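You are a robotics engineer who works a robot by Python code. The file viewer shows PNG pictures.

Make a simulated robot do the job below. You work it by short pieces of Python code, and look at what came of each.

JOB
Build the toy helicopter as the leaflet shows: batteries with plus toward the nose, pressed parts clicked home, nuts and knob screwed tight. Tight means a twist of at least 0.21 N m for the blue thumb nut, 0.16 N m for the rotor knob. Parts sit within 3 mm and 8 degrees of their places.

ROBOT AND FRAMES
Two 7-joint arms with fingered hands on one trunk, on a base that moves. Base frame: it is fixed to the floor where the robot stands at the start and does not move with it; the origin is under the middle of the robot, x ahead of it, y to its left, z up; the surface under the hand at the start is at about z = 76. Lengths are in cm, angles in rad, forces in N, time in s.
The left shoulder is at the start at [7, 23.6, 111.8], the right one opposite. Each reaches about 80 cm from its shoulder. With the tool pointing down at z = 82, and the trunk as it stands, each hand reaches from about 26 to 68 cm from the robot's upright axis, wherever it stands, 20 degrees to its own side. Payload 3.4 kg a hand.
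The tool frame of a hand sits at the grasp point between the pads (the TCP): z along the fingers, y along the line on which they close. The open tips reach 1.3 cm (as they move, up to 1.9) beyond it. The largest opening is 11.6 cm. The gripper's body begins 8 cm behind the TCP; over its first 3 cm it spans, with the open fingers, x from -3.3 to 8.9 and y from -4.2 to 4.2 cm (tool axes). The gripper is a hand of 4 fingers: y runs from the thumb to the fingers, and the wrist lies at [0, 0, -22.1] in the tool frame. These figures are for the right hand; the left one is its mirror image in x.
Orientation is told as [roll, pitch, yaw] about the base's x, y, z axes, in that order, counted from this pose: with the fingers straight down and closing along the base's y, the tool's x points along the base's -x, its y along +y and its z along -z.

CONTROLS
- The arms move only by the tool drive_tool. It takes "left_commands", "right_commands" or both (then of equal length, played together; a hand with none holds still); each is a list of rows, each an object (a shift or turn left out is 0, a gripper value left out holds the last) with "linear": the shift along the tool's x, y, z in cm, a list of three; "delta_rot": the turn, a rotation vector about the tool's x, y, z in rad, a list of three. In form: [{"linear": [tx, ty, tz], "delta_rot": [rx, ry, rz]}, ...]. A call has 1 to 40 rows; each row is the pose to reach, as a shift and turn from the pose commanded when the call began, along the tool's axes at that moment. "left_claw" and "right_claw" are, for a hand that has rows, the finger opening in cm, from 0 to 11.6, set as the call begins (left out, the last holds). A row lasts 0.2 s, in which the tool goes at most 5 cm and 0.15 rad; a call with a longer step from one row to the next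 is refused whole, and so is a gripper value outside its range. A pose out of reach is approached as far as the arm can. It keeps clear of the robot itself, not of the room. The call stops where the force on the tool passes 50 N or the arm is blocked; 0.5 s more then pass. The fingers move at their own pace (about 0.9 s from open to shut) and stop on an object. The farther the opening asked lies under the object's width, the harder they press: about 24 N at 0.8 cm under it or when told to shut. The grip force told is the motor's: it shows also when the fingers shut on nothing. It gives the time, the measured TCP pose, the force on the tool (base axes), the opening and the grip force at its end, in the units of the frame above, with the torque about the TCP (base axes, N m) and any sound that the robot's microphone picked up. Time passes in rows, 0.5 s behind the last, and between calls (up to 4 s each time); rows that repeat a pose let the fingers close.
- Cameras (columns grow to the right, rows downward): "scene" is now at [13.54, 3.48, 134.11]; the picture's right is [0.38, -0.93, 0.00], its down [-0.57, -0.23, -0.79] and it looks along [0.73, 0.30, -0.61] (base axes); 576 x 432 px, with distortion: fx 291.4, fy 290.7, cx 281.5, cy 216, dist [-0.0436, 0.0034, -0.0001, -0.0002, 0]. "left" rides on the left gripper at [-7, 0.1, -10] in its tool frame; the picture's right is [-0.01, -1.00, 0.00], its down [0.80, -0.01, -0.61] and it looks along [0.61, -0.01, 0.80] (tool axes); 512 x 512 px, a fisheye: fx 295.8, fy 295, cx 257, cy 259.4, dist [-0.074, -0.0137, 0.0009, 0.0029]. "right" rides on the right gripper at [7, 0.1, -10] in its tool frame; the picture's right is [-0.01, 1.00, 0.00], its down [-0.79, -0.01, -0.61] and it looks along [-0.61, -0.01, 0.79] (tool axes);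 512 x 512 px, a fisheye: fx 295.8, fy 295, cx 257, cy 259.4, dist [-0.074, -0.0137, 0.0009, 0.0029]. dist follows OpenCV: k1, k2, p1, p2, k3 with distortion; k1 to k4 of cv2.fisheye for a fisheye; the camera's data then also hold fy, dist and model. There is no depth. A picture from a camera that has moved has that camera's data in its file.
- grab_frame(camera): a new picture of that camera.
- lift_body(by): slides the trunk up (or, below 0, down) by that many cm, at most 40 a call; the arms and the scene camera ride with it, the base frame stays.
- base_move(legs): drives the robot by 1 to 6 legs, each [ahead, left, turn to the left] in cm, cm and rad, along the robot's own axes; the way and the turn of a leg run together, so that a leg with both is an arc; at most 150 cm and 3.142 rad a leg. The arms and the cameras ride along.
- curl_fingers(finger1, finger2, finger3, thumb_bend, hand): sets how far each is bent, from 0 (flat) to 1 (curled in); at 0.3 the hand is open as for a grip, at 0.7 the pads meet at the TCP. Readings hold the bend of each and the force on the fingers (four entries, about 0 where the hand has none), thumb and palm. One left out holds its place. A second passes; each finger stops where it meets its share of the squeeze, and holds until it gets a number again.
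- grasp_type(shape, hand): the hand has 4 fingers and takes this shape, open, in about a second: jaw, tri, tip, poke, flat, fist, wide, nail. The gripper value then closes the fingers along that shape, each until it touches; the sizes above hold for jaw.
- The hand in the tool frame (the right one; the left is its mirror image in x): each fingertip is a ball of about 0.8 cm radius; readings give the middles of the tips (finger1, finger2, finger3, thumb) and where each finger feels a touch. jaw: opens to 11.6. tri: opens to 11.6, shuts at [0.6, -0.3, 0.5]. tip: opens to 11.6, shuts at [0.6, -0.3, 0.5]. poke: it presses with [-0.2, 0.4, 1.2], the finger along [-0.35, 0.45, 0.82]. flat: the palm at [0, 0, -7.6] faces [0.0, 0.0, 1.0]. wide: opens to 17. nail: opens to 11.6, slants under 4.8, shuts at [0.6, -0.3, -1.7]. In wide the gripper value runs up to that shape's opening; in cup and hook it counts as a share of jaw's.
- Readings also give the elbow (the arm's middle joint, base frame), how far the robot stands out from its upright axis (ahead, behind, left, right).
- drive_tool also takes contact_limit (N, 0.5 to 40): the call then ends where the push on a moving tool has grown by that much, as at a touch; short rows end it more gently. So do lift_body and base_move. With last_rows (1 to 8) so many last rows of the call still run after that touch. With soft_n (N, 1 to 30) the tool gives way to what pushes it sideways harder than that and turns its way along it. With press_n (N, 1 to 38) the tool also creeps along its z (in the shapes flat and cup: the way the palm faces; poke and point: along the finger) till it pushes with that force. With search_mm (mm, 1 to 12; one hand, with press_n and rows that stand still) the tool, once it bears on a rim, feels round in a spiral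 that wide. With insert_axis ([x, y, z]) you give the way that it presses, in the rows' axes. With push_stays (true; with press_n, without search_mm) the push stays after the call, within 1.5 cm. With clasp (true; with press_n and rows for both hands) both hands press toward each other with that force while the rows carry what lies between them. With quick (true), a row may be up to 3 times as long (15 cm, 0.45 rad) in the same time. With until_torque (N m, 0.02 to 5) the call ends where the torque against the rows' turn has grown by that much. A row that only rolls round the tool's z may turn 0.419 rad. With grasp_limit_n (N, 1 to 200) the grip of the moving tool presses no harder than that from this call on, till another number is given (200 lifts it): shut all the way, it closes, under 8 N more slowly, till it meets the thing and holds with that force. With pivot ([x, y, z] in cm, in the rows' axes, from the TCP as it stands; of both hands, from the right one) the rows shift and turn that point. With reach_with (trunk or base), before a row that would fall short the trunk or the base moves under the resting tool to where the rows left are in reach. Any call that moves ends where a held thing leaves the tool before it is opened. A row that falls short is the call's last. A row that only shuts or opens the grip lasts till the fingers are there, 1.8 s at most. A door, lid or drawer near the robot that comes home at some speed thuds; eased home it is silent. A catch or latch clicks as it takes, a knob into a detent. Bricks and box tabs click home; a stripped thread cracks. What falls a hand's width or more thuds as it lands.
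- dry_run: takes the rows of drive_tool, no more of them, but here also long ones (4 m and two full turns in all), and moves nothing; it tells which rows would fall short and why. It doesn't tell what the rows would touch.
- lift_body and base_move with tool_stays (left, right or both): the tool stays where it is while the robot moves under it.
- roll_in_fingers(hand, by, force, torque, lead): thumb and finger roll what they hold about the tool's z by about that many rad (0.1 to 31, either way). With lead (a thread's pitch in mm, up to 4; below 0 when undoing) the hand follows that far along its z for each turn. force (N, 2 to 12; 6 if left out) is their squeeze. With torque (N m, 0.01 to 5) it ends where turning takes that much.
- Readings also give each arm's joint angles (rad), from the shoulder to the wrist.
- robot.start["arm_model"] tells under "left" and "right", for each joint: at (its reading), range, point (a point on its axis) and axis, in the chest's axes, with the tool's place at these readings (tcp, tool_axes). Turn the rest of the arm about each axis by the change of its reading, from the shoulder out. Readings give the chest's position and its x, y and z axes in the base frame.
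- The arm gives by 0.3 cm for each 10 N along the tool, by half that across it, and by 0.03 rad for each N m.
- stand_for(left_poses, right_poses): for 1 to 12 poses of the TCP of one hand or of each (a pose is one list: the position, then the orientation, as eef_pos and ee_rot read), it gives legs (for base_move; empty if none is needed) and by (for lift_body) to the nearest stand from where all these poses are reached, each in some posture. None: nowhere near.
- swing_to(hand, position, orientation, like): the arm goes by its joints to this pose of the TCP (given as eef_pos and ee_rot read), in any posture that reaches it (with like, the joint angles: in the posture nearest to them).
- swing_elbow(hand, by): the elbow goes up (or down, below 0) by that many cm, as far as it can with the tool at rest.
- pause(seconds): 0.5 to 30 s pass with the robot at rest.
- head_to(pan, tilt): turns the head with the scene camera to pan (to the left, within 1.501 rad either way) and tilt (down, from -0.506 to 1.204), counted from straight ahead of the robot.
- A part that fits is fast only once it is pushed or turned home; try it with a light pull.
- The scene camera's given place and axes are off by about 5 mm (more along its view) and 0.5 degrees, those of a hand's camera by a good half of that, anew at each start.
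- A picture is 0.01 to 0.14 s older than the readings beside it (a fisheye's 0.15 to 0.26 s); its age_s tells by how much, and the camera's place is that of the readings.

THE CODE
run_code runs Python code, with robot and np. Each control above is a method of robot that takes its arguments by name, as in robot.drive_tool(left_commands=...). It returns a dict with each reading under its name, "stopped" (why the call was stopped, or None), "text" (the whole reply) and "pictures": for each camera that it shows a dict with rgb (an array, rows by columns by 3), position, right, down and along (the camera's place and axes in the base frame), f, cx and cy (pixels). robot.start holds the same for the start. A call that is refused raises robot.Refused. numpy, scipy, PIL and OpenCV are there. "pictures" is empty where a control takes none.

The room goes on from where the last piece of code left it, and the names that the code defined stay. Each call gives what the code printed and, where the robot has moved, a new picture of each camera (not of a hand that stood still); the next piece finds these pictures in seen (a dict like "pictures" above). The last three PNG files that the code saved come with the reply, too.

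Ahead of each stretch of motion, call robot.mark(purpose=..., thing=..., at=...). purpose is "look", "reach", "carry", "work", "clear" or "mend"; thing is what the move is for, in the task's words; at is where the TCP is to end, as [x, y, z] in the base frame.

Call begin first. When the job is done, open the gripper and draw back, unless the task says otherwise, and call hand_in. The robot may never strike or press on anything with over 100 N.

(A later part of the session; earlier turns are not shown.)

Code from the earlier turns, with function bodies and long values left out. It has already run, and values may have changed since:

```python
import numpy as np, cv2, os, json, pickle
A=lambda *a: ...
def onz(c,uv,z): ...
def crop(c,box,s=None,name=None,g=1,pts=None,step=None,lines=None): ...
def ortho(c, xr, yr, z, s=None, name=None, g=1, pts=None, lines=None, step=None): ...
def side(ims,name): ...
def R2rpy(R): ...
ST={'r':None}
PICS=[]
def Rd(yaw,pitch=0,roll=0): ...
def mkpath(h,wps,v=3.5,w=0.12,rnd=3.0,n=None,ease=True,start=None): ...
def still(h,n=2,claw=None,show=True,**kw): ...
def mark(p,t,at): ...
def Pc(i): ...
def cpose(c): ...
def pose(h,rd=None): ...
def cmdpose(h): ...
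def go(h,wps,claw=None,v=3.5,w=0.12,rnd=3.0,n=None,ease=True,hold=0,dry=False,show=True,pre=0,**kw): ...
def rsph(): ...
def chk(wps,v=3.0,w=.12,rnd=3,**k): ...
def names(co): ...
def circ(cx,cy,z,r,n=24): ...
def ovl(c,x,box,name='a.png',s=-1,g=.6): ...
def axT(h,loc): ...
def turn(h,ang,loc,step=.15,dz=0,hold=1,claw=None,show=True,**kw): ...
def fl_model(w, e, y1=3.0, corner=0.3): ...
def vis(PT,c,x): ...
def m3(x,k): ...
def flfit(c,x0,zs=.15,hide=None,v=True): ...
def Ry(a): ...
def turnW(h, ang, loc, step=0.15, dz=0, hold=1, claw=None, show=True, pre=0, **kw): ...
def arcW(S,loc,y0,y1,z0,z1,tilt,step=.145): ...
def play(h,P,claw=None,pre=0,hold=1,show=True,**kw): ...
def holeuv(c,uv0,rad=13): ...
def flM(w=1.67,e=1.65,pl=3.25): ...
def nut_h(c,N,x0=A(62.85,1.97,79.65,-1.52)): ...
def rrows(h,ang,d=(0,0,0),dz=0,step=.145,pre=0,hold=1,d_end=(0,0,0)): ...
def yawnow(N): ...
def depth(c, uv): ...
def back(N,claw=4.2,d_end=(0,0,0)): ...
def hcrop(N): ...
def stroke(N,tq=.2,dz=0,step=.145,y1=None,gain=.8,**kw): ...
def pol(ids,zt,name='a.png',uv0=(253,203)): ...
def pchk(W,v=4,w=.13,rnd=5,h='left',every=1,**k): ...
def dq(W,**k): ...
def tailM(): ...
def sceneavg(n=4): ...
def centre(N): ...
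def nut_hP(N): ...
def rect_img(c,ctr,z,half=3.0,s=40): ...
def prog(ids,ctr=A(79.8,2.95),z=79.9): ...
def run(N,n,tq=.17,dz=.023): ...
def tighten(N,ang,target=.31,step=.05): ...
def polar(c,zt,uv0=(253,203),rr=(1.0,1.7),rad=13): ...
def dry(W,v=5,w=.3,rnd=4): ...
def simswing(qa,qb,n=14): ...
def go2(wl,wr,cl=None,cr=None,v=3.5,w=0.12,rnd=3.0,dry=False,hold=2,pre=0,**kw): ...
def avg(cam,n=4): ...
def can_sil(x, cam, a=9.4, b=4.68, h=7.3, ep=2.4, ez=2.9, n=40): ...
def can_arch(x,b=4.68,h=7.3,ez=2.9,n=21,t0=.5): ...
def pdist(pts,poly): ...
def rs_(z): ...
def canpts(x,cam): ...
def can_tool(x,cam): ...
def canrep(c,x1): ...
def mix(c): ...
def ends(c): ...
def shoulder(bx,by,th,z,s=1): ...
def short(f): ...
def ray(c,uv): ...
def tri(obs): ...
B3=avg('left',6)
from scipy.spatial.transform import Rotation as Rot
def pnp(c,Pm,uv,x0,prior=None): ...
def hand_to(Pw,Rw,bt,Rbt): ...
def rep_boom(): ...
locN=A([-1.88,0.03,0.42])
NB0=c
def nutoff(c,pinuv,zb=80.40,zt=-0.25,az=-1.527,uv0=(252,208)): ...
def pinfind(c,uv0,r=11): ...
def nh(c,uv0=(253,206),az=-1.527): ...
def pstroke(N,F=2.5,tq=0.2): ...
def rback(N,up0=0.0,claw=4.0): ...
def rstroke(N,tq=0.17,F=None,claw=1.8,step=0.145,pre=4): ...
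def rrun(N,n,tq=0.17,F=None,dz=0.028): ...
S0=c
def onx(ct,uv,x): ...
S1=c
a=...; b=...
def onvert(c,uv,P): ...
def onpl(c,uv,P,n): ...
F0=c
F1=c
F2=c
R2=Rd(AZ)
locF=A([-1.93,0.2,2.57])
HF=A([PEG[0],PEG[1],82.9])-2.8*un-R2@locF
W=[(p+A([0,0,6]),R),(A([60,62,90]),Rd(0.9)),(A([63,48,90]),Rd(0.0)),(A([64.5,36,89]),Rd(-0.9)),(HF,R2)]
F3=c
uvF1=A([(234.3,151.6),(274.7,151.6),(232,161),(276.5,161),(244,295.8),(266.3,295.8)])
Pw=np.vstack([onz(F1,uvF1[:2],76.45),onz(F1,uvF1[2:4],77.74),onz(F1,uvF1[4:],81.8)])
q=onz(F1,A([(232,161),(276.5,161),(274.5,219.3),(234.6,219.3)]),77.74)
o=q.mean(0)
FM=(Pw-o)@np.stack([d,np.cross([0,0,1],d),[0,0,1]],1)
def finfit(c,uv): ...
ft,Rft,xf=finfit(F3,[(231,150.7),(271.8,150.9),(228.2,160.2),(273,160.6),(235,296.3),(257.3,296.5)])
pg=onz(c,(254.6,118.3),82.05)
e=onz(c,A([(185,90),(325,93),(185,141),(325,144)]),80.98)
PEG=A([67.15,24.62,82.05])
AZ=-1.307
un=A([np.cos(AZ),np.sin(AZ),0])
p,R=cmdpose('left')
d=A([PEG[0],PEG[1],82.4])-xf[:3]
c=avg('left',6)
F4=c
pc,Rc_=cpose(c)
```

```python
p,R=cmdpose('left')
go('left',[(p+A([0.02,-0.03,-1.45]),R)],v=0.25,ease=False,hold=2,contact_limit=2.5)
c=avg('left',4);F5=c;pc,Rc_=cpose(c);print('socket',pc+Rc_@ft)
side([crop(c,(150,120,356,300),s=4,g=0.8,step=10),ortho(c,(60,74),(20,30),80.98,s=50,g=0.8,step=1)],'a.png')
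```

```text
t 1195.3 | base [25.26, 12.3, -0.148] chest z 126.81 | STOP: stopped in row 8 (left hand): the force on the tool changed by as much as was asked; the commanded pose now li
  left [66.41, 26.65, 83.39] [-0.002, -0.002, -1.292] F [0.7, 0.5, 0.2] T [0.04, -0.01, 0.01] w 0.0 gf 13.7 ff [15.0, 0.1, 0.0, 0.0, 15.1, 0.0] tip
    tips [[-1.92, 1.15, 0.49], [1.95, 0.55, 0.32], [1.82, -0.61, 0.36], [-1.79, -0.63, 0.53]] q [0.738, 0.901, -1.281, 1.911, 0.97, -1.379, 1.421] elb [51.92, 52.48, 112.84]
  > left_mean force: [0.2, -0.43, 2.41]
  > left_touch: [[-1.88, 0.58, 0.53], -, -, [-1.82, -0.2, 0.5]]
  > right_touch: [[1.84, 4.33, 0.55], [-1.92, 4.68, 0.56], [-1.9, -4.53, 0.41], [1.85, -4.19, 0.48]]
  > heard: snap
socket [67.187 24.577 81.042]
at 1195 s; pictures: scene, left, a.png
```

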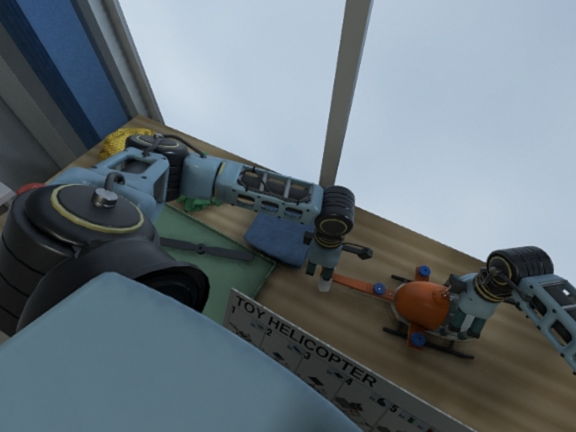

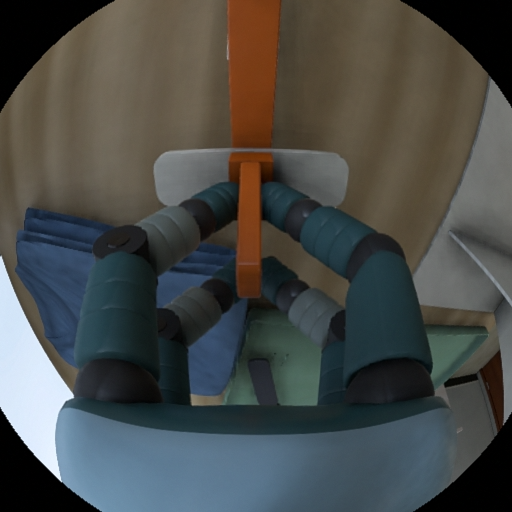

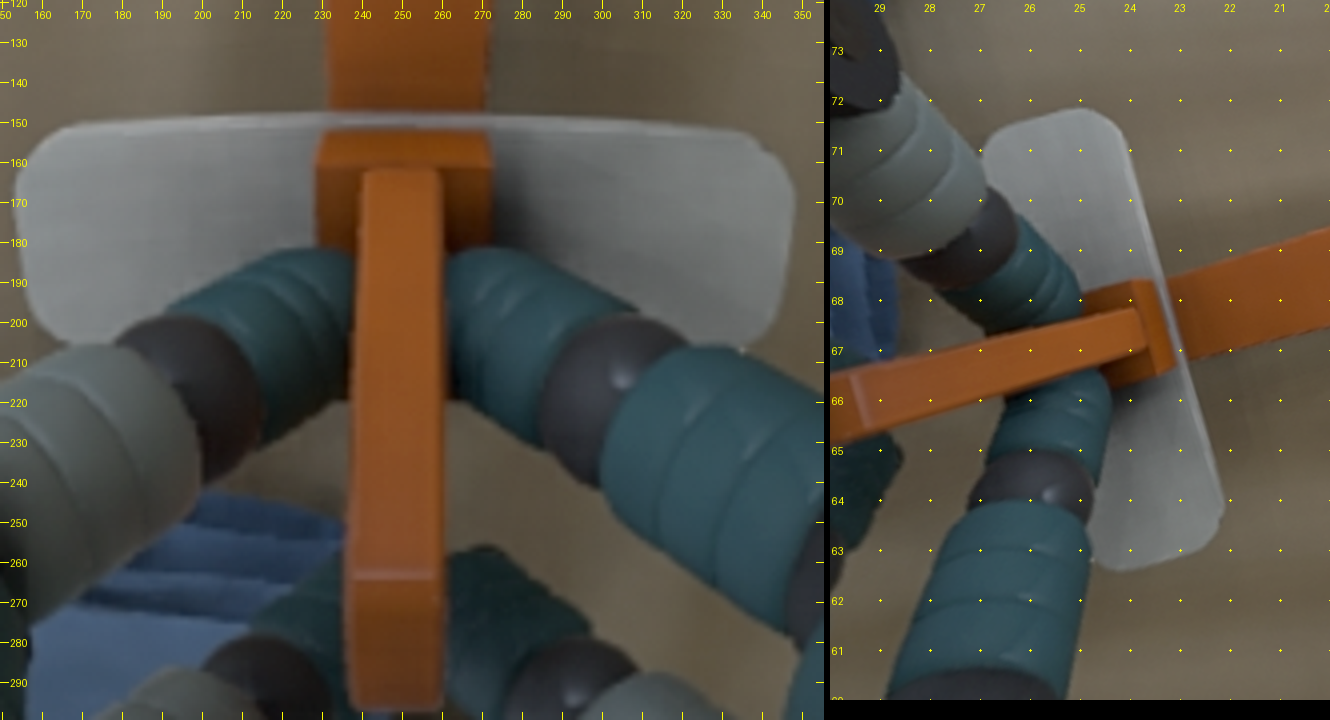

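```python
p,R=pose('left')
mark('work','orange fin',p)
go('left',[(p+A([0,0,0.35]),R)],n=3,ease=False,hold=3,contact_limit=2.5)
c=avg('left',4);pc,Rc_=cpose(c);print('socket',pc+Rc_@ft,ST['r']['right_force'])
side([crop(F5,(200,130,306,220),s=6,g=0.8,step=10),crop(c,(200,130,306,220),s=6,g=0.8,step=10)],'a.png')
```

```text
t 1197.0 | base [25.26, 12.3, -0.148] chest z 126.82 | STOP: stopped in row 6 (left hand): the force on the tool changed by as much as was asked; the commanded pose now li
  left [66.31, 26.44, 83.79] [-0.003, 0.0, -1.292] F [-0.5, 0.3, -2.9] T [0.07, 0.04, -0.02] w 0.0 gf 14.1 ff [13.9, 0.1, 0.1, 0.0, 14.2, 0.1] tip
    tips [[-1.87, 0.98, 0.5], [1.95, 0.55, 0.32], [1.82, -0.61, 0.36], [-1.79, -0.72, 0.51]] q [0.742, 0.901, -1.278, 1.915, 0.974, -1.388, 1.422] elb [51.38, 52.35, 113.19]
  > left_mean force: [0.01, -0.09, -2.16]
  > left_touch: [[-1.89, 0.49, 0.53], -, -, [-1.82, -0.32, 0.48]]
  > right_touch: [[1.82, 4.39, 0.52], [-1.82, 4.7, 0.48], [-1.81, -4.48, 0.5], [1.73, -4.24, 0.5]]
socket [67.254 24.621 81.284] [0.9, -1.1, 0.0]
at 1197 s; pictures: scene, a.png
```

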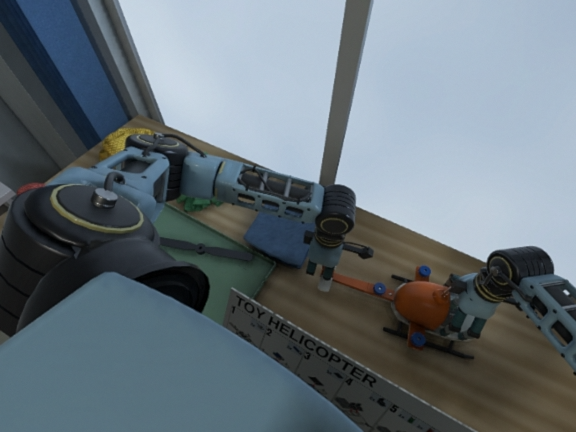

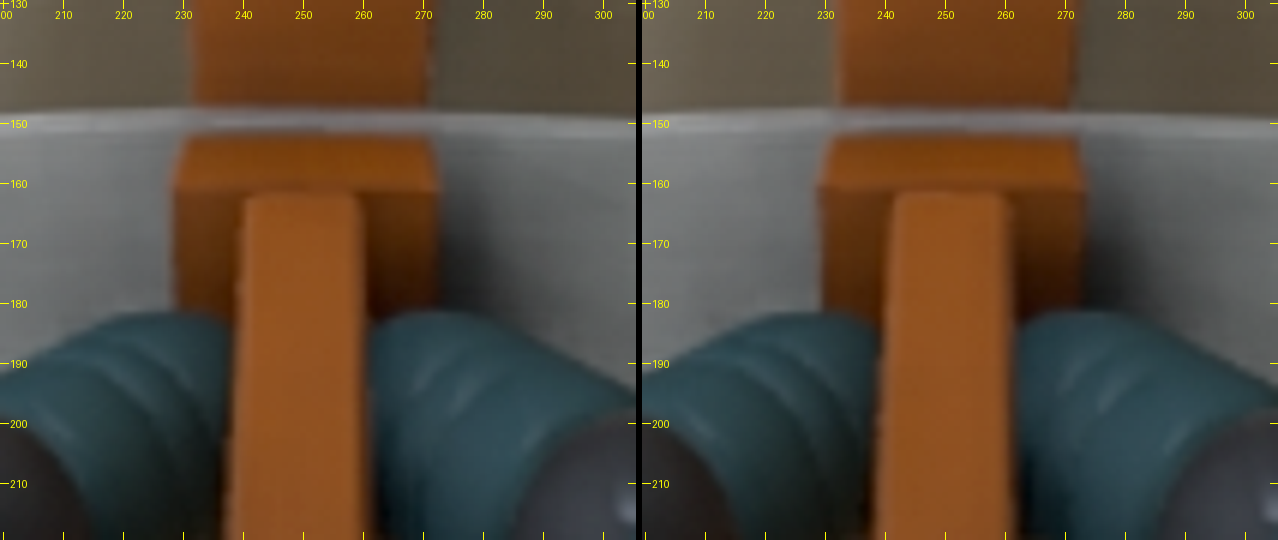

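```python
p,R=cmdpose('left')
mark('clear','orange fin',p+A([-1,2,8]))
go('left',[(p+A([0,0,-0.36]),R)],n=1,ease=False,hold=1,show=False);print(ST['r']['left_force'],pose('left')[0])
still('left',2,claw=3.6,show=False);print(ST['r']['left_finger forces'],ST['r']['left_gripper_width'])
p,R=cmdpose('left')
go('left',[(p+A([0,0,4.5]),R),(p+A([-0.8,2.5,8]),R)],v=2.5,rnd=1.5,hold=1)
F6=avg('left',3)
side([crop(S1,(400,110,512,230),s=5,g=0.55),crop(F1,(165,340,245,410),s=7,g=0.55),crop(NB0,(230,330,300,385),s=7,g=0.55)],'a.png')
side([crop(NB0,(440,105,512,185),s=7,g=0.55),crop(B3,(75,185,150,260),s=7,g=0.55),crop(F0,(175,300,245,365),s=7,g=0.55)],'b.png')
```

```text
[0.6, 0.5, -0.3] [66.565 26.635 83.519]
[0.0, 0.0, 0.0, 0.0, 0.1, 0.0] 3.65
t 1202.1 | base [25.26, 12.3, -0.148] chest z 126.82 
  left [65.55, 29.11, 91.45] [-0.002, -0.002, -1.292] F [-0.3, 0.7, -0.3] T [0.02, 0.02, 0.02] w 3.64 gf 0.1 ff [0.1, 0.0, 0.0, 0.0, 0.0, 0.0] tip
    tips [[-1.86, 2.6, 0.47], [1.86, 2.61, 0.43], [1.84, -2.64, 0.37], [-1.75, -2.67, 0.57]] q [0.798, 1.068, -1.168, 2.131, 1.119, -1.508, 1.429] elb [50.37, 55.59, 116.72]
  > right_touch: [[1.77, 4.4, 0.51], [-1.87, 4.66, 0.49], [-1.88, -4.45, 0.53], [1.83, -4.18, 0.5]]
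at 1202 s; pictures: scene, left, a.png, b.png
```

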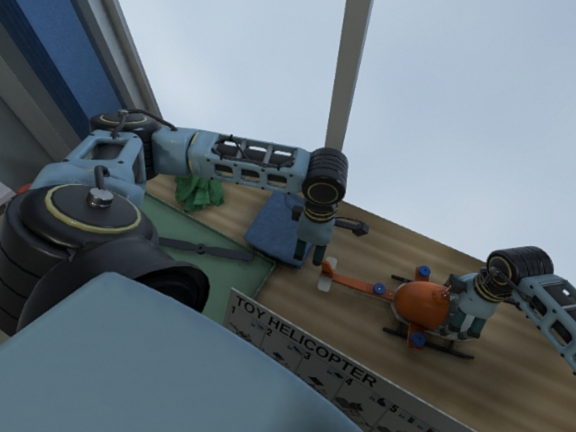

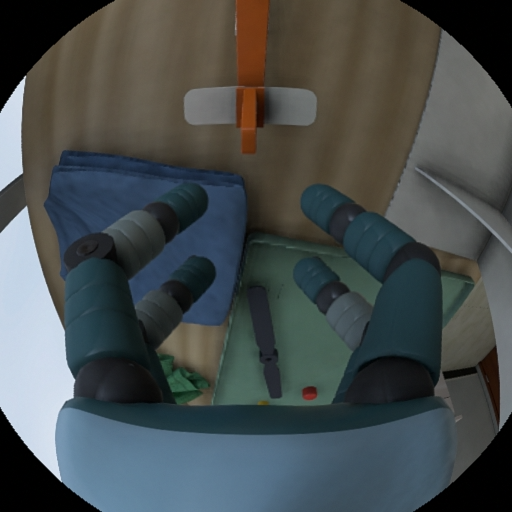

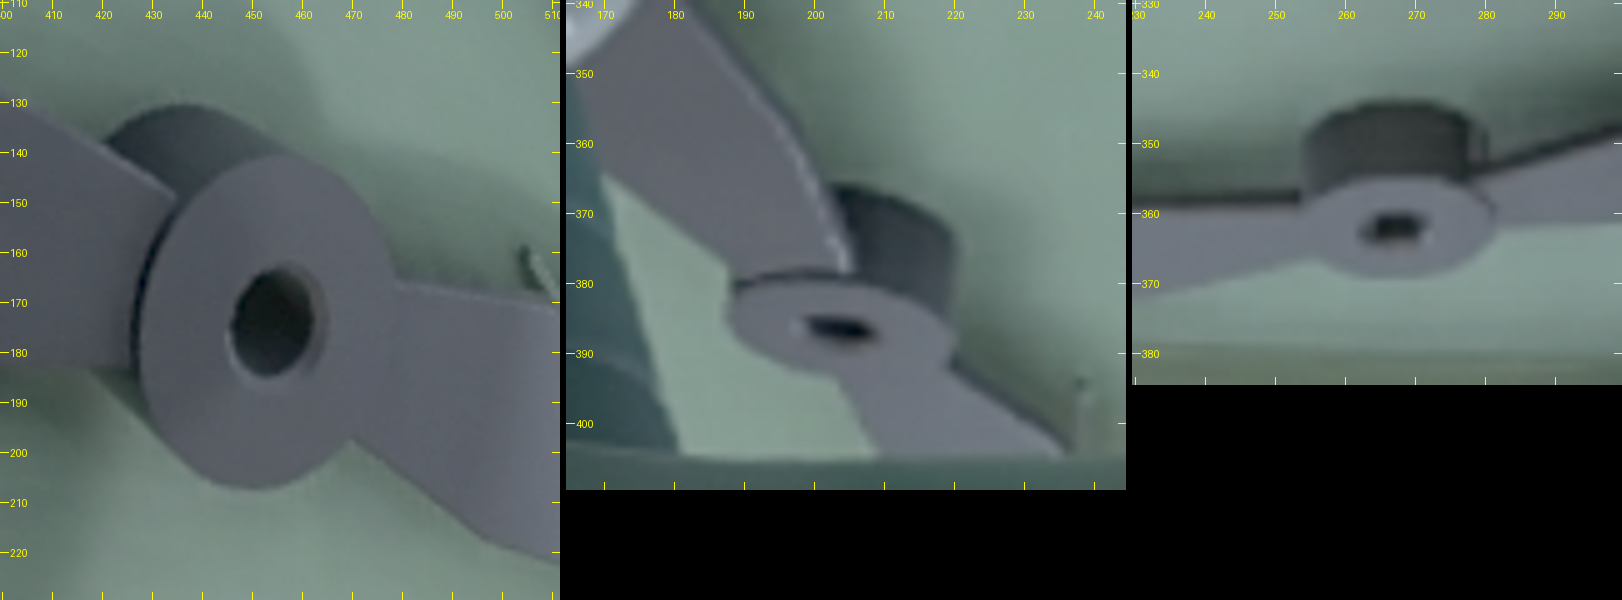

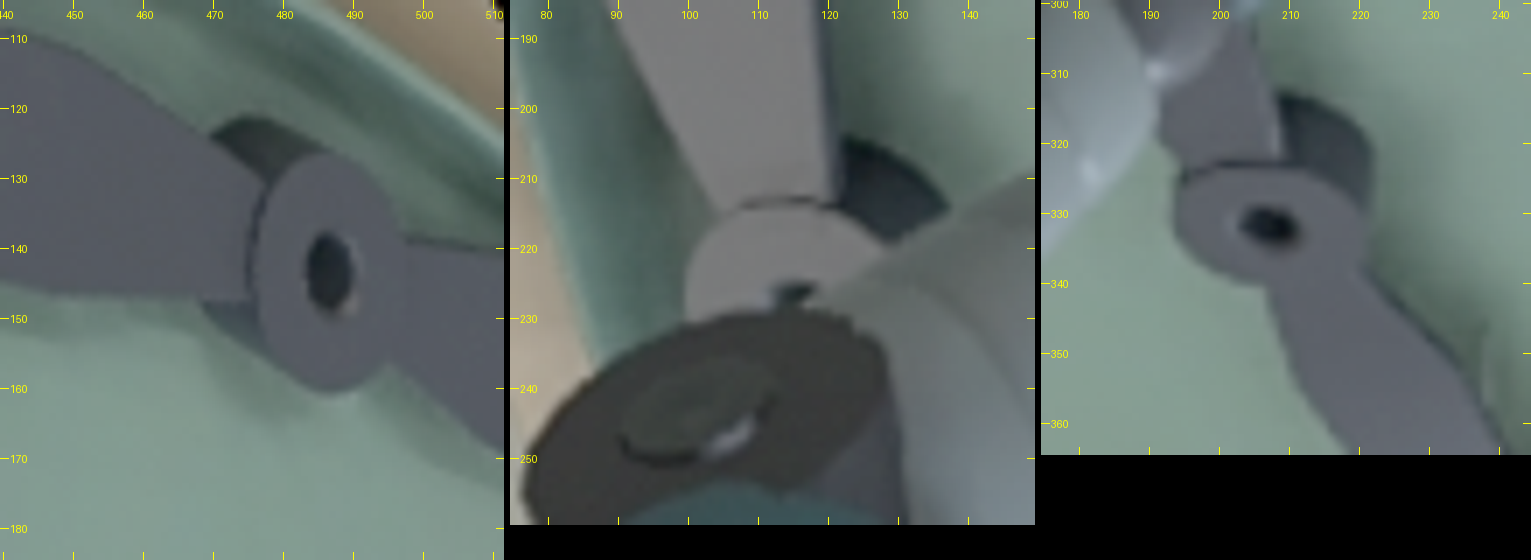

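```python
def onvert(c,uv,P):
    d=ray(c,uv);o=c['position'];t=((P-o)[:2]@d[:2])/(d[:2]@d[:2]);return o+t*d
bf=onz(NB0,(267,343.7),76.45);tf=onvert(NB0,(267,354.6),bf);print('hub h',tf[2]-76.45)
for c_,uv in ((S1,(454.3,173.5)),(F1,(203.7,386.3)),(F0,(207,331.7)),(NB0,(267,362)),(S0,(383,120.5))): print(onz(c_,uv,78.0).round(2))
e1=onz(S1,(58,143),77.9);h=onz(S1,(454.3,173.5),78.0);d=e1-h;print('end',e1,np.linalg.norm(d),np.arctan2(d[1],d[0]))
print('hub dia',np.linalg.norm(onz(NB0,(253.5,362),78.0)-onz(NB0,(281.5,362),78.0)))
pR,RR=cmdpose('right')
mark('clear','helicopter (steady it)',[68,-27,97])
still('right',3,claw=11.6,show=False);print(ST['r']['right_finger forces'],ST['r']['right_gripper_width'])
pL,RL=cmdpose('left')
BA=-1.15;HB=A([55.0,56.8,77.85]);TB=HB-Rd(BA)@locN
WL=[(A([60,45,91]),Rd(-1.2)),(TB+A([0,0,6]),Rd(BA))]
WR=[(pR+A([0.1,-0.3,7]),RR),(pR+A([0,-6,13]),Rd(1.8)),(A([68,-27,97]),Rd(1.6))]
go('left',WL,dry=True);go('right',WR,dry=True)
```

```text
hub h 1.3175970567873634
[55.42 57.02 78.  ]
[55.14 56.93 78.  ]
[55.08 56.99 78.  ]
[54.8 56.4 78. ]
[55.38 56.88 78.  ]
end [49.668 69.887 77.9  ] 14.095715592629228 1.9910928644291177
hub dia 2.7384154875681914
[0.1, 0.0, 0.0, 0.0, 0.0, 0.0] 11.59
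dry 11 every row is in reach
dry 12 every row is in reach
at 1204 s; pictures: scene, right
```

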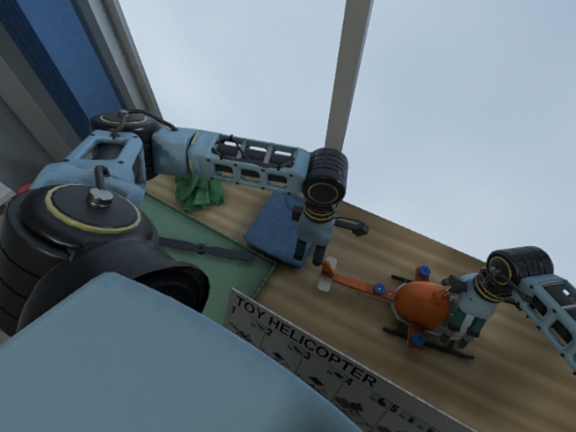

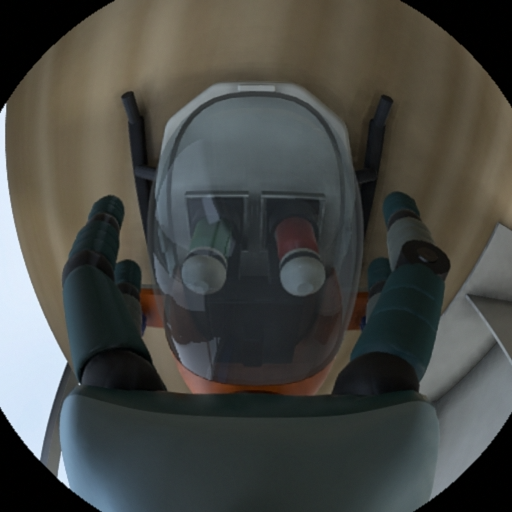

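```python
HB=A([55.2,56.9,77.6]);TB=HB-Rd(BA)@locN
WL=[(A([60,45,91]),Rd(-1.2)),(TB+A([0,0,6]),Rd(BA))]
WR=[(pR+A([0.1,-0.3,7]),RR),(pR+A([0,-6,13]),Rd(1.8)),(A([73,-23,98]),Rd(1.6))]
mark('reach','first rotor blade',TB)
go2(WL,WR,cl=4.2,v=3.5,rnd=2.5)
c=avg('left',6);K0=c;cR=avg('right',4)
side([crop(c,(196,100,316,300),s=4,g=0.6,step=10),crop(cR,(176,260,336,400),s=5,g=0.8,step=10)],'a.png')
```

```text
t 1206.8 | base [25.26, 12.3, -0.148] chest z 126.6 
  left [54.5, 58.8, 84.25] [0.001, 0.002, -1.149] F [-0.7, -0.3, 0.0] T [0.02, -0.03, -0.02] w 4.21 gf 0.0 ff [0.0, 0.1, 0.0, 0.1, 0.0, 0.0] tip
  right [72.92, -23.15, 98.04] [0.001, -0.001, 1.6] F [0.3, -0.4, -0.7] T [0.01, -0.01, 0.02] w 11.59 gf 0.1 ff [0.0, 0.1, 0.0, 0.0, 0.0, 0.0] jaw
  > left_mean force: [0.16, 0.47, -0.28]
  > right_mean force: [0.49, 0.15, 0.08]
at 1207 s; pictures: scene, right, left, a.png
```

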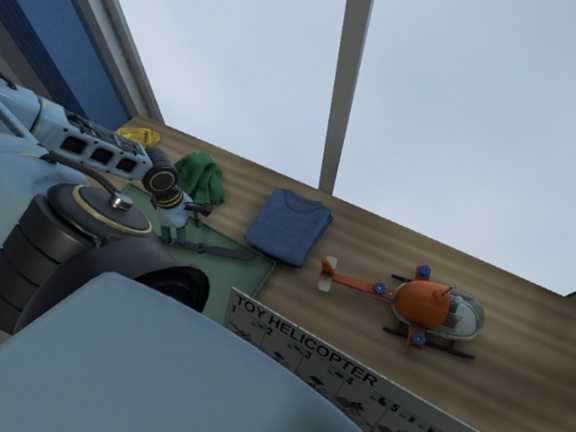

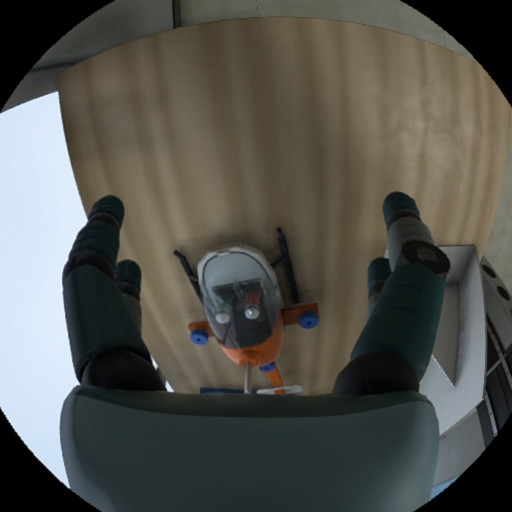

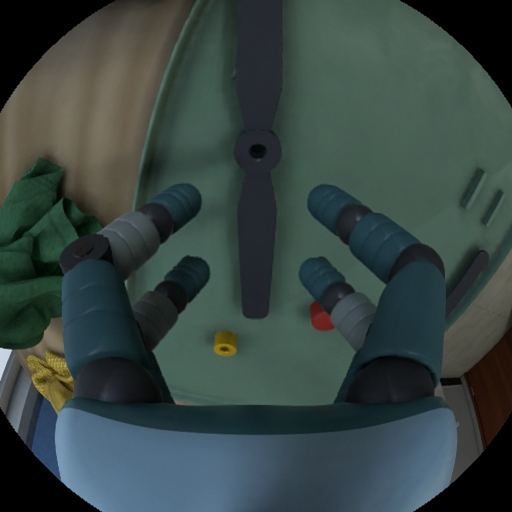

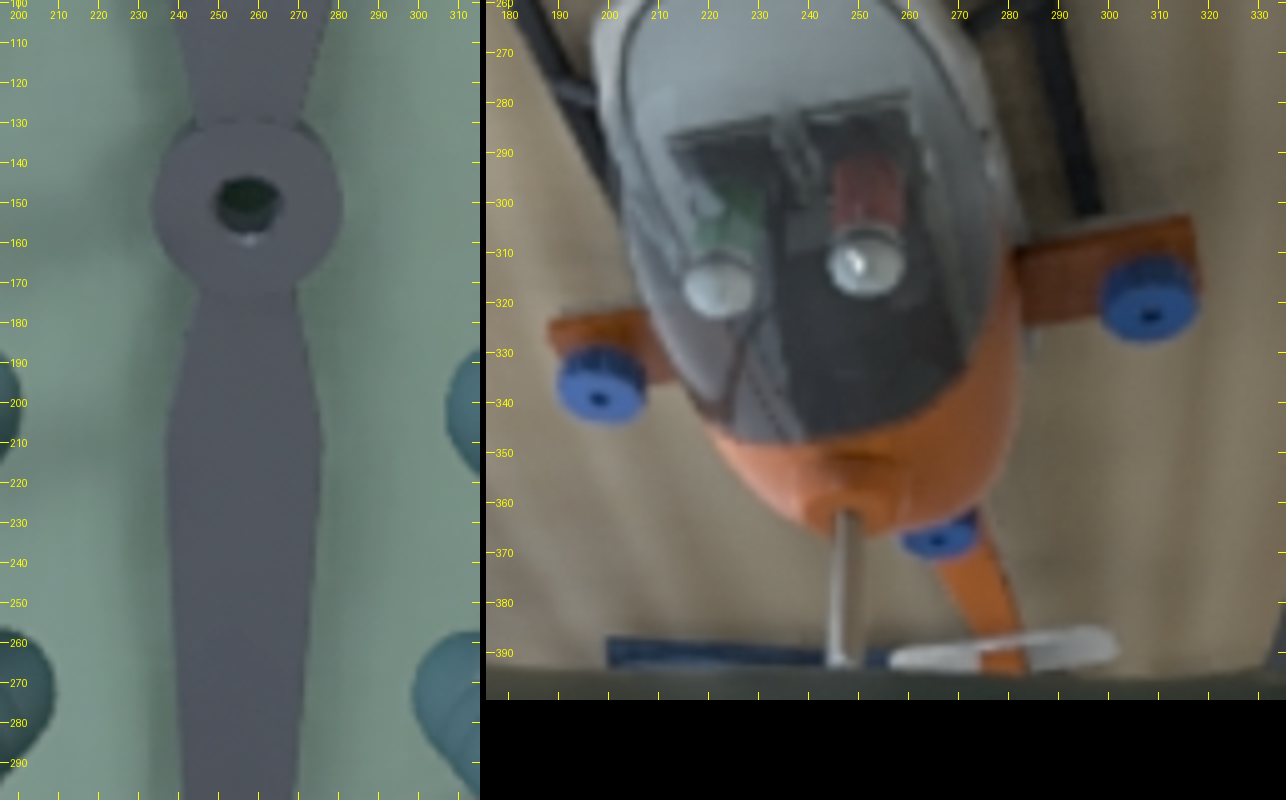

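```python
idx=[i for i,c_ in enumerate(PICS) if c_.get('cam')=='right' and c_['rd'].get('time_s',0)>990]
print([(i,PICS[i]['rd']['time_s']) for i in idx])
a=[i for i in idx if 995<PICS[i]['rd']['time_s']<997][-1];b=[i for i in idx if 1203<PICS[i]['rd']['time_s']<1205][-1]
side([crop(Pc(a),(140,70,370,400),s=3,g=0.8,step=20),crop(Pc(b),(140,70,370,400),s=3,g=0.8,step=20)],'a.png')
```

```text
[(529, 990.2), (530, 990.2), (531, 990.2), (532, 990.2), (533, 993.5), (534, 993.5), (535, 993.5), (586, 1140.5), (605, 1157.6), (656, 1184.2), (682, 1202.1), (684, 1203.6), (691, 1206.8), (692, 1206.8), (693, 1206.8), (694, 1206.8)]
Traceback (most recent call last):
  File "code403", line 3, in <module>
    a=[i for i in idx if 995<PICS[i]['rd']['time_s']<997][-1];b=[i for i in idx if 1203<PICS[i]['rd']['time_s']<1205][-1]
      ~~~~~~~~~~~~~~~~~~~~~~~~~~~~~~~~~~~~~~~~~~~~~~~~~~~^^^^
IndexError: list index out of range
at 1207 s; pictures: none, as the robot has not moved
```

```python
side([crop(Pc(i),(140,70,370,400),s=2,g=0.8,step=20) for i in (586,656,682)],'a.png')
side([crop(Pc(i),(160,70,350,150),s=4,g=0.8,step=10) for i in (656,682)],'b.png')
```

```text
at 1207 s; pictures: a.png, b.png
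```

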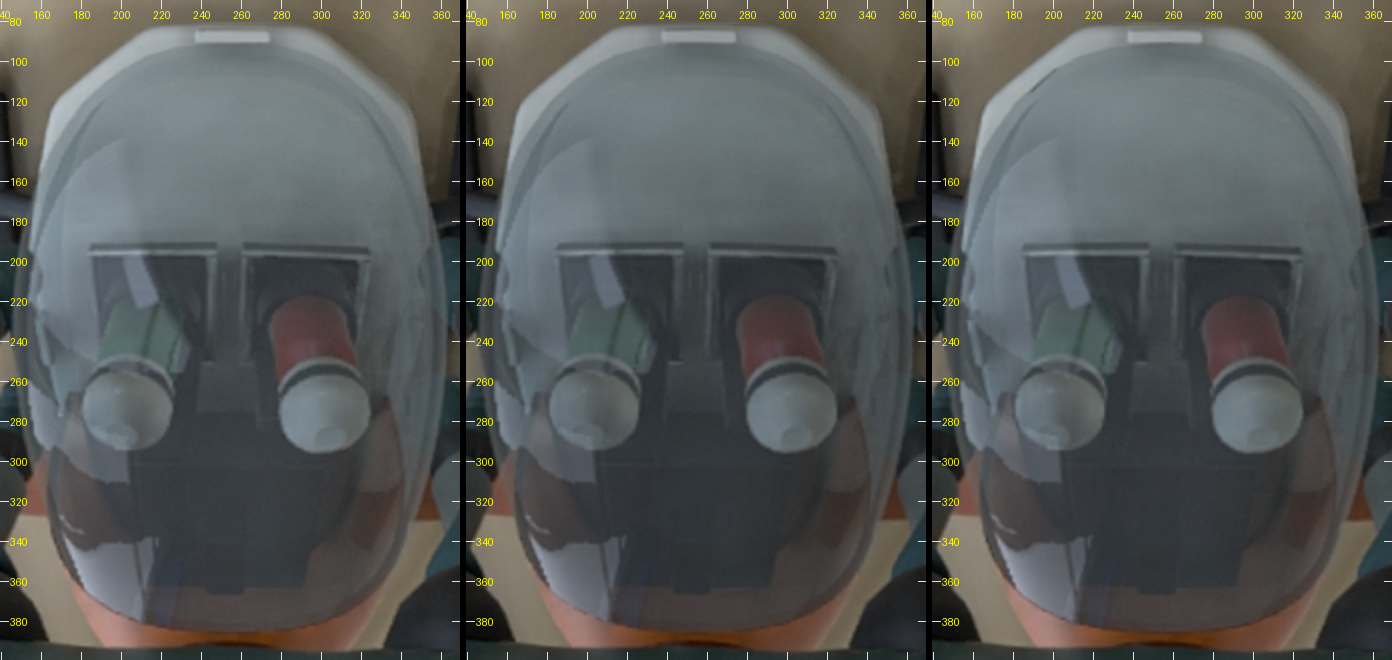

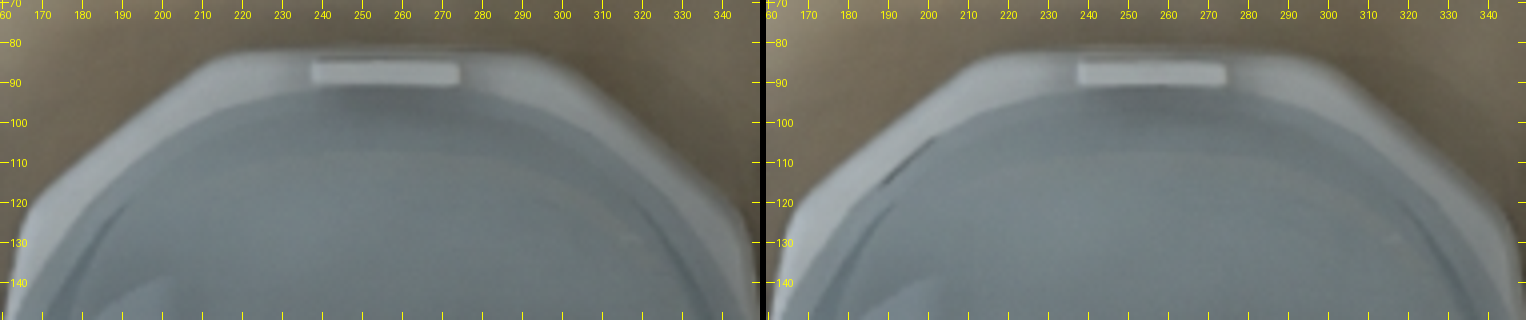

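```python
side([crop(Pc(i),(160,330,350,400),s=4,g=0.7,step=10) for i in (682,684)],'a.png')
side([crop(Pc(i),(160,70,350,150),s=4,g=0.8,step=10) for i in (682,684)],'b.png')
side([crop(Pc(i),(160,330,350,400),s=4,g=0.7,step=10) for i in (535,586)],'c.png')
```

```text
at 1207 s; pictures: a.png, b.png, c.png
```

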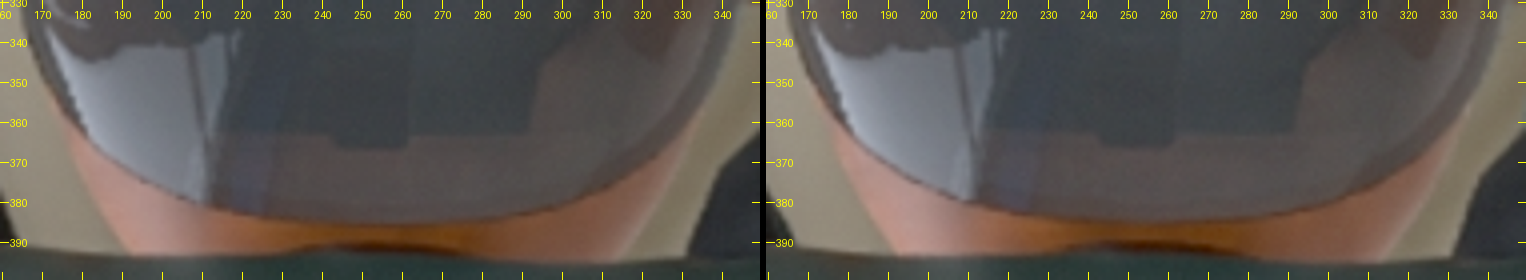

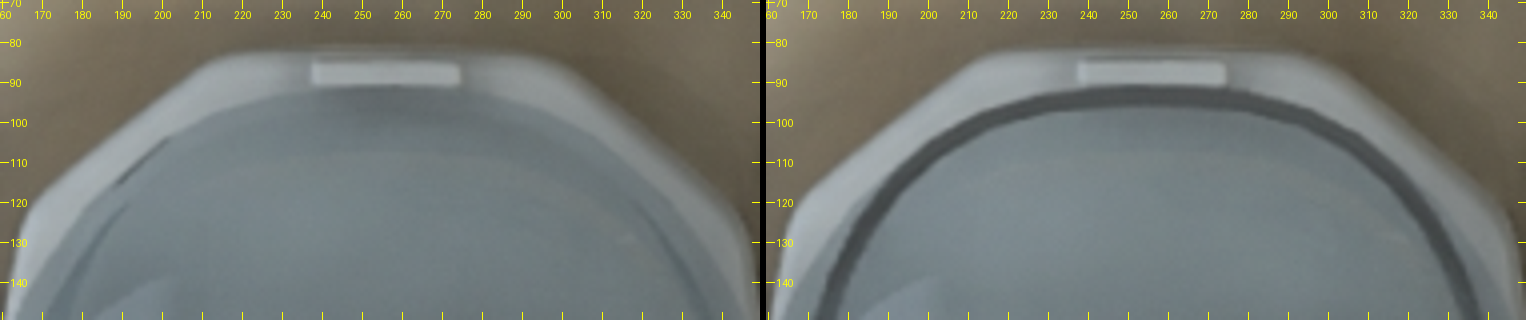

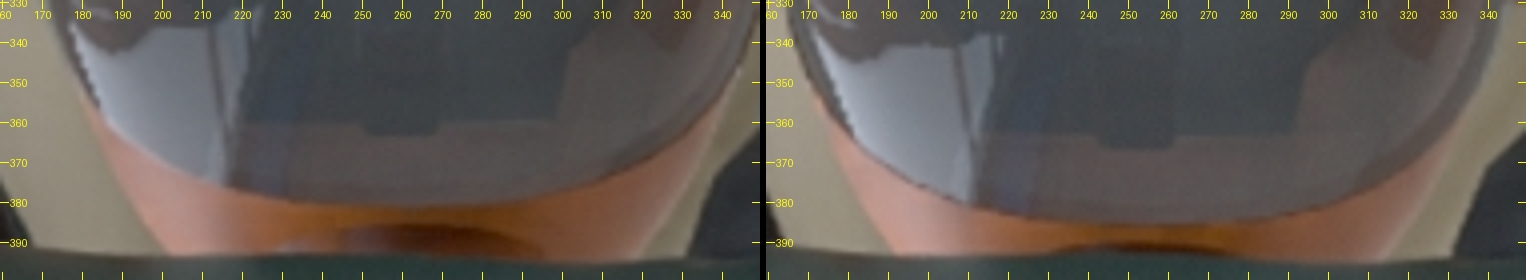

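```python
for z in (77.7,77.8,77.9):
    print(z,[onz(c_,uv,z)[:2].round(2) for c_,uv in ((K0,(257.3,151.3)),(S1,(454.3,173.5)),(F1,(203.7,386.3)),(F0,(207,331.7)),(NB0,(267,362)),(S0,(383,120.5)))],np.linalg.norm(onz(K0,(233.5,151),z)-onz(K0,(281.3,151),z)).round(2))
hb=onz(K0,(257.3,151.3),77.8);e=onz(K0,(255.3,317),77.72);e2=onz(K0,(260,5),77.72);d=e2-e;BA=np.arctan2(d[1],d[0]);print(hb,BA,np.linalg.norm(e-hb))
R=Rd(BA);TB=A([hb[0],hb[1],77.5])-R@A([-1.9,0.03,0.45])
go('left',[(TB+A([0,0,2.5]),R),(TB,R)],v=1.5,rnd=1,hold=2,contact_limit=2.5)
c=avg('left',4);K1=c
crop(c,(176,140,336,320),s=5,g=0.6,step=10,name='a.png')
```

```text
77.7 [array([55.28, 56.7 ]), array([55.47, 56.75]), array([55.11, 56.33]), array([55.05, 56.6 ]), array([55.28, 56.49]), array([55.4 , 56.74])] 2.78
77.8 [array([55.29, 56.67]), array([55.45, 56.84]), array([55.12, 56.53]), array([55.06, 56.73]), array([55.12, 56.46]), array([55.39, 56.79])] 2.77
77.9 [array([55.3 , 56.65]), array([55.44, 56.93]), array([55.13, 56.73]), array([55.07, 56.86]), array([54.96, 56.43]), array([55.39, 56.84])] 2.75
[55.292 56.674 77.8  ] -1.1553249863813082 14.30853057661185
t 1210.0 | base [25.26, 12.3, -0.148] chest z 126.6 
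  left [54.49, 58.45, 77.74] [0.0, 0.002, -1.149] F [-0.3, -0.3, -0.4] T [0.01, -0.03, 0.0] w 4.21 gf 0.1 ff [0.1, 0.1, 0.1, 0.0, 0.0, 0.1] tip
    tips [[-1.87, 2.85, 0.52], [1.94, 2.76, 0.39], [1.84, -2.84, 0.41], [-1.85, -2.95, 0.57]] q [0.454, 1.67, -1.508, 1.815, 1.319, -0.532, 0.864] elb [39.46, 62.13, 126.42]
  > left_mean force: [-0.08, 0.19, -0.16]
at 1210 s; pictures: scene, left, a.png
```

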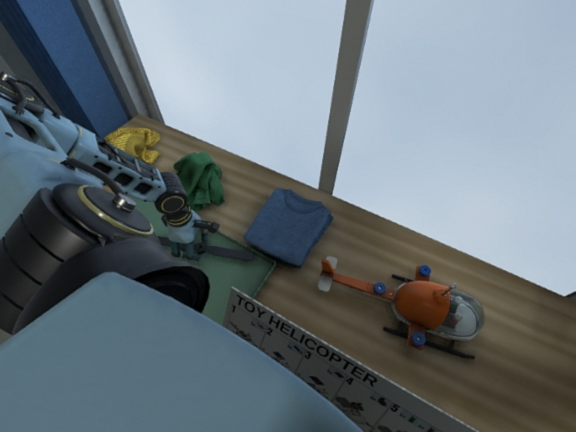

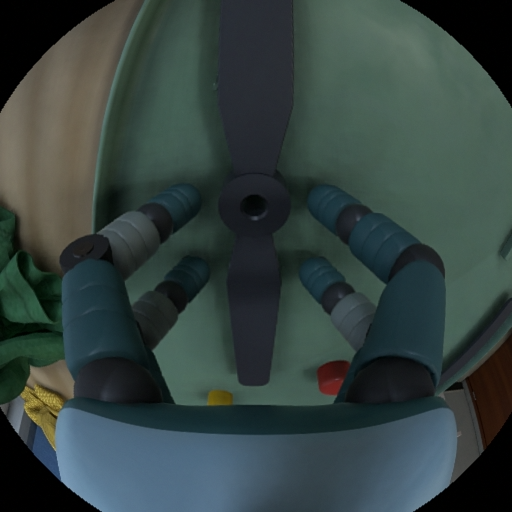

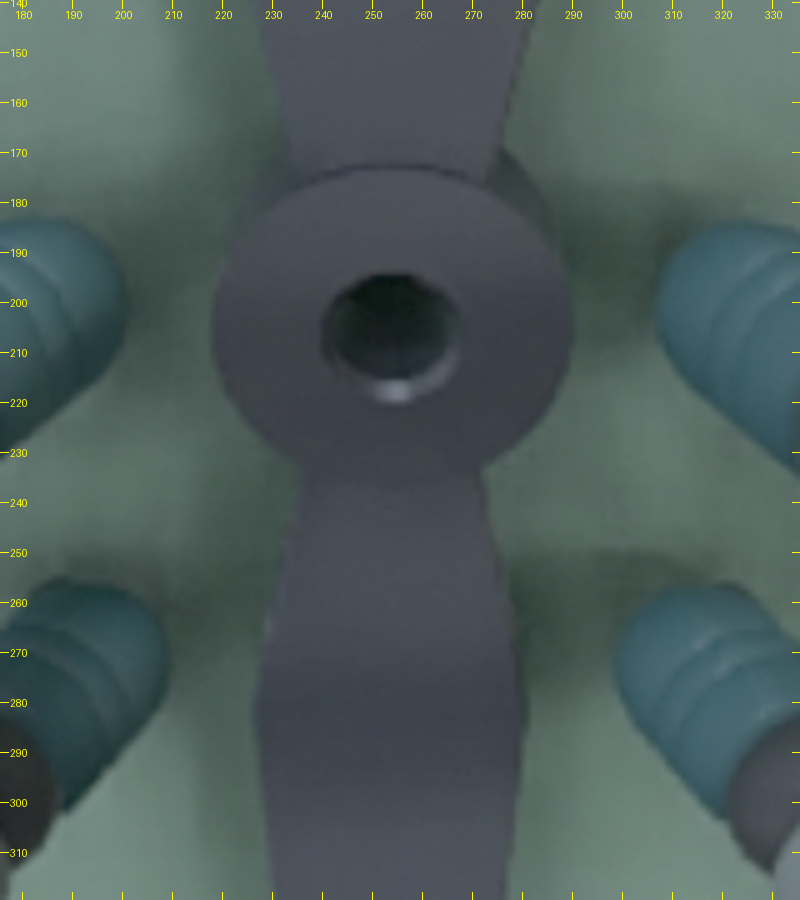

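```python
p,R=cmdpose('left');print(p)
go('left',[(p+A([0,0,0.16]),R)],n=1,ease=False,hold=6,claw=0,grasp_limit_n=9)
c=avg('left',4);K2=c;print(pose('left')[0])
side([crop(K1,(196,0,316,400),s=2,g=0.6,step=20),crop(c,(196,0,316,400),s=2,g=0.6,step=20),crop(c,(196,150,316,310),s=5,g=0.6,step=10)],'a.png')
```

```text
[54.629 58.239 77.839]
t 1211.8 | base [25.26, 12.3, -0.148] chest z 126.6 
  left [54.48, 58.36, 78.04] [0.0, 0.002, -1.149] F [0.5, 0.2, 0.8] T [0.02, 0.01, -0.01] w 2.18 gf 6.3 ff [6.2, 5.6, 5.2, 0.0, 6.6, 0.1] tip
    tips [[-1.93, 1.96, 0.43], [1.94, 1.76, 0.45], [1.88, -1.78, 0.37], [-1.87, -1.81, 0.46]] q [0.454, 1.676, -1.506, 1.82, 1.319, -0.536, 0.864] elb [39.79, 62.16, 126.75]
  > left_mean force: [-0.02, 0.09, 0.18]
  > left_touch: [[-1.91, 1.36, 0.54], [1.92, 1.26, 0.39], [2.08, -1.18, 0.39], [-1.77, -1.2, 0.45]]
[54.6   58.329 77.859]
at 1212 s; pictures: scene, left, a.png
```

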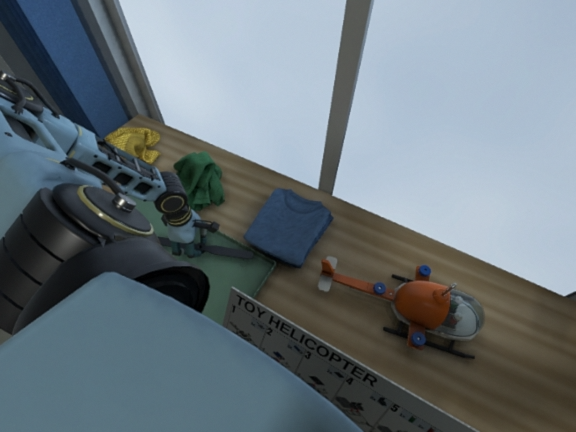

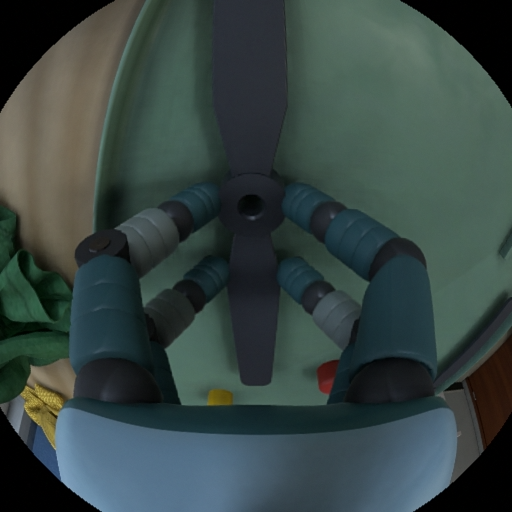

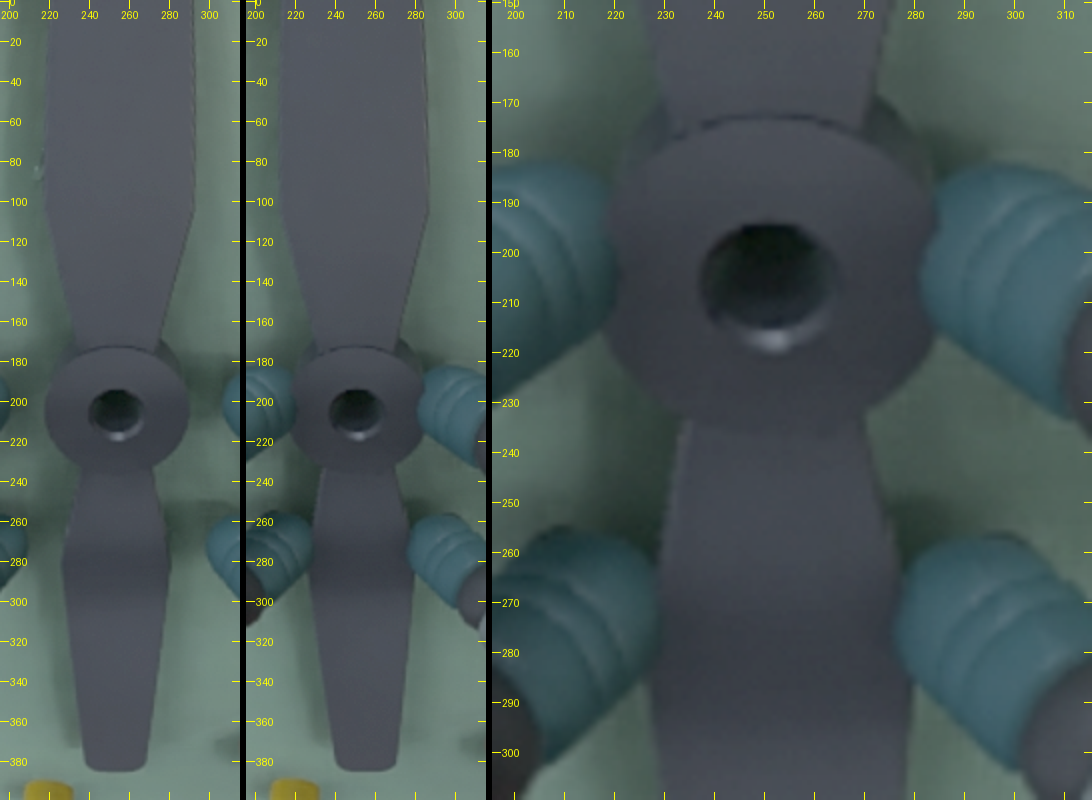

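```python
p,R=cmdpose('left')
MAST=A([73.56,1.35,93.3]);YB1=AZ+np.radians(55)
mark('carry','first rotor blade',A([MAST[0],MAST[1],89.4])-Rd(YB1)@A([-1.9,0,0]))
go('left',[(p+A([0,0,4.0]),R)],v=1.2,hold=1)
c=avg('left',4);K3=c
side([crop(K2,(196,0,316,400),s=2,g=0.6,step=20),crop(c,(196,0,316,400),s=2,g=0.6,step=20),crop(c,(196,150,316,310),s=5,g=0.6,step=10)],'a.png')
R2=Rd(YB1);HM=A([MAST[0],MAST[1],94.5])-R2@A([-1.9-2.0,-2.3,1.35])
p,R=cmdpose('left')
W=[(p+A([1,-1,7]),R),(A([64,40,97]),Rd(-0.9)),(A([69.5,18,98]),Rd(-0.55)),(HM,R2)]
pchk(W,v=3.2,w=0.1,rnd=3,every=3)
P=mkpath('left',W,3.2,0.1,3,start=cmdpose('left'))
print([(np.round(p_+R_@A([12.5,0,0]),0).tolist(),np.round(p_+R_@A([-16.3,0,0]),0).tolist()) for p_,R_ in P[::3]])
```

```text
t 1213.4 | base [25.26, 12.3, -0.148] chest z 126.6 
  left [54.48, 58.43, 81.92] [0.001, 0.002, -1.149] F [0.2, -0.3, -0.1] T [-0.01, 0.02, -0.01] w 2.18 gf 6.3 ff [6.4, 5.3, 5.0, 0.1, 6.7, 0.0] tip
    tips [[-1.93, 1.96, 0.43], [1.94, 1.76, 0.45], [1.88, -1.78, 0.37], [-1.87, -1.81, 0.46]] q [0.473, 1.801, -1.468, 1.937, 1.377, -0.585, 0.826] elb [38.0, 62.13, 129.81]
  > left_touch: [[-1.89, 1.32, 0.49], [2.08, 1.36, 0.46], [2.04, -1.31, 0.41], [-1.77, -1.19, 0.45]]
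leaflet hand/arm, cabin: [(20.3, 26.1, 44.6), (18.0, 26.0, 42.4), (13.9, 24.1, 36.7), (12.1, 24.5, 30.3), (13.4, 22.8, 22.3), (15.4, 20.1, 15.5), (16.4, 17.4, 7.1), (16.9, 16.6, 1.6)]
q end [ 1.09  0.17 -1.24  1.44  1.06 -1.73  2.52]
dry 22 every row is in reach
[([50.0, 69.0, 84.0], [61.0, 43.0, 84.0]), ([51.0, 65.0, 90.0], [64.0, 39.0, 90.0]), ([54.0, 57.0, 94.0], [70.0, 33.0, 94.0]), ([56.0, 48.0, 97.0], [75.0, 26.0, 97.0]), ([57.0, 38.0, 97.0], [79.0, 18.0, 97.0]), ([59.0, 27.0, 98.0], [83.0, 11.0, 98.0]), ([59.0, 16.0, 97.0], [85.0, 4.0, 97.0]), ([59.0, 9.0, 96.0], [86.0, -1.0, 96.0])]
at 1213 s; pictures: scene, left, a.png
```

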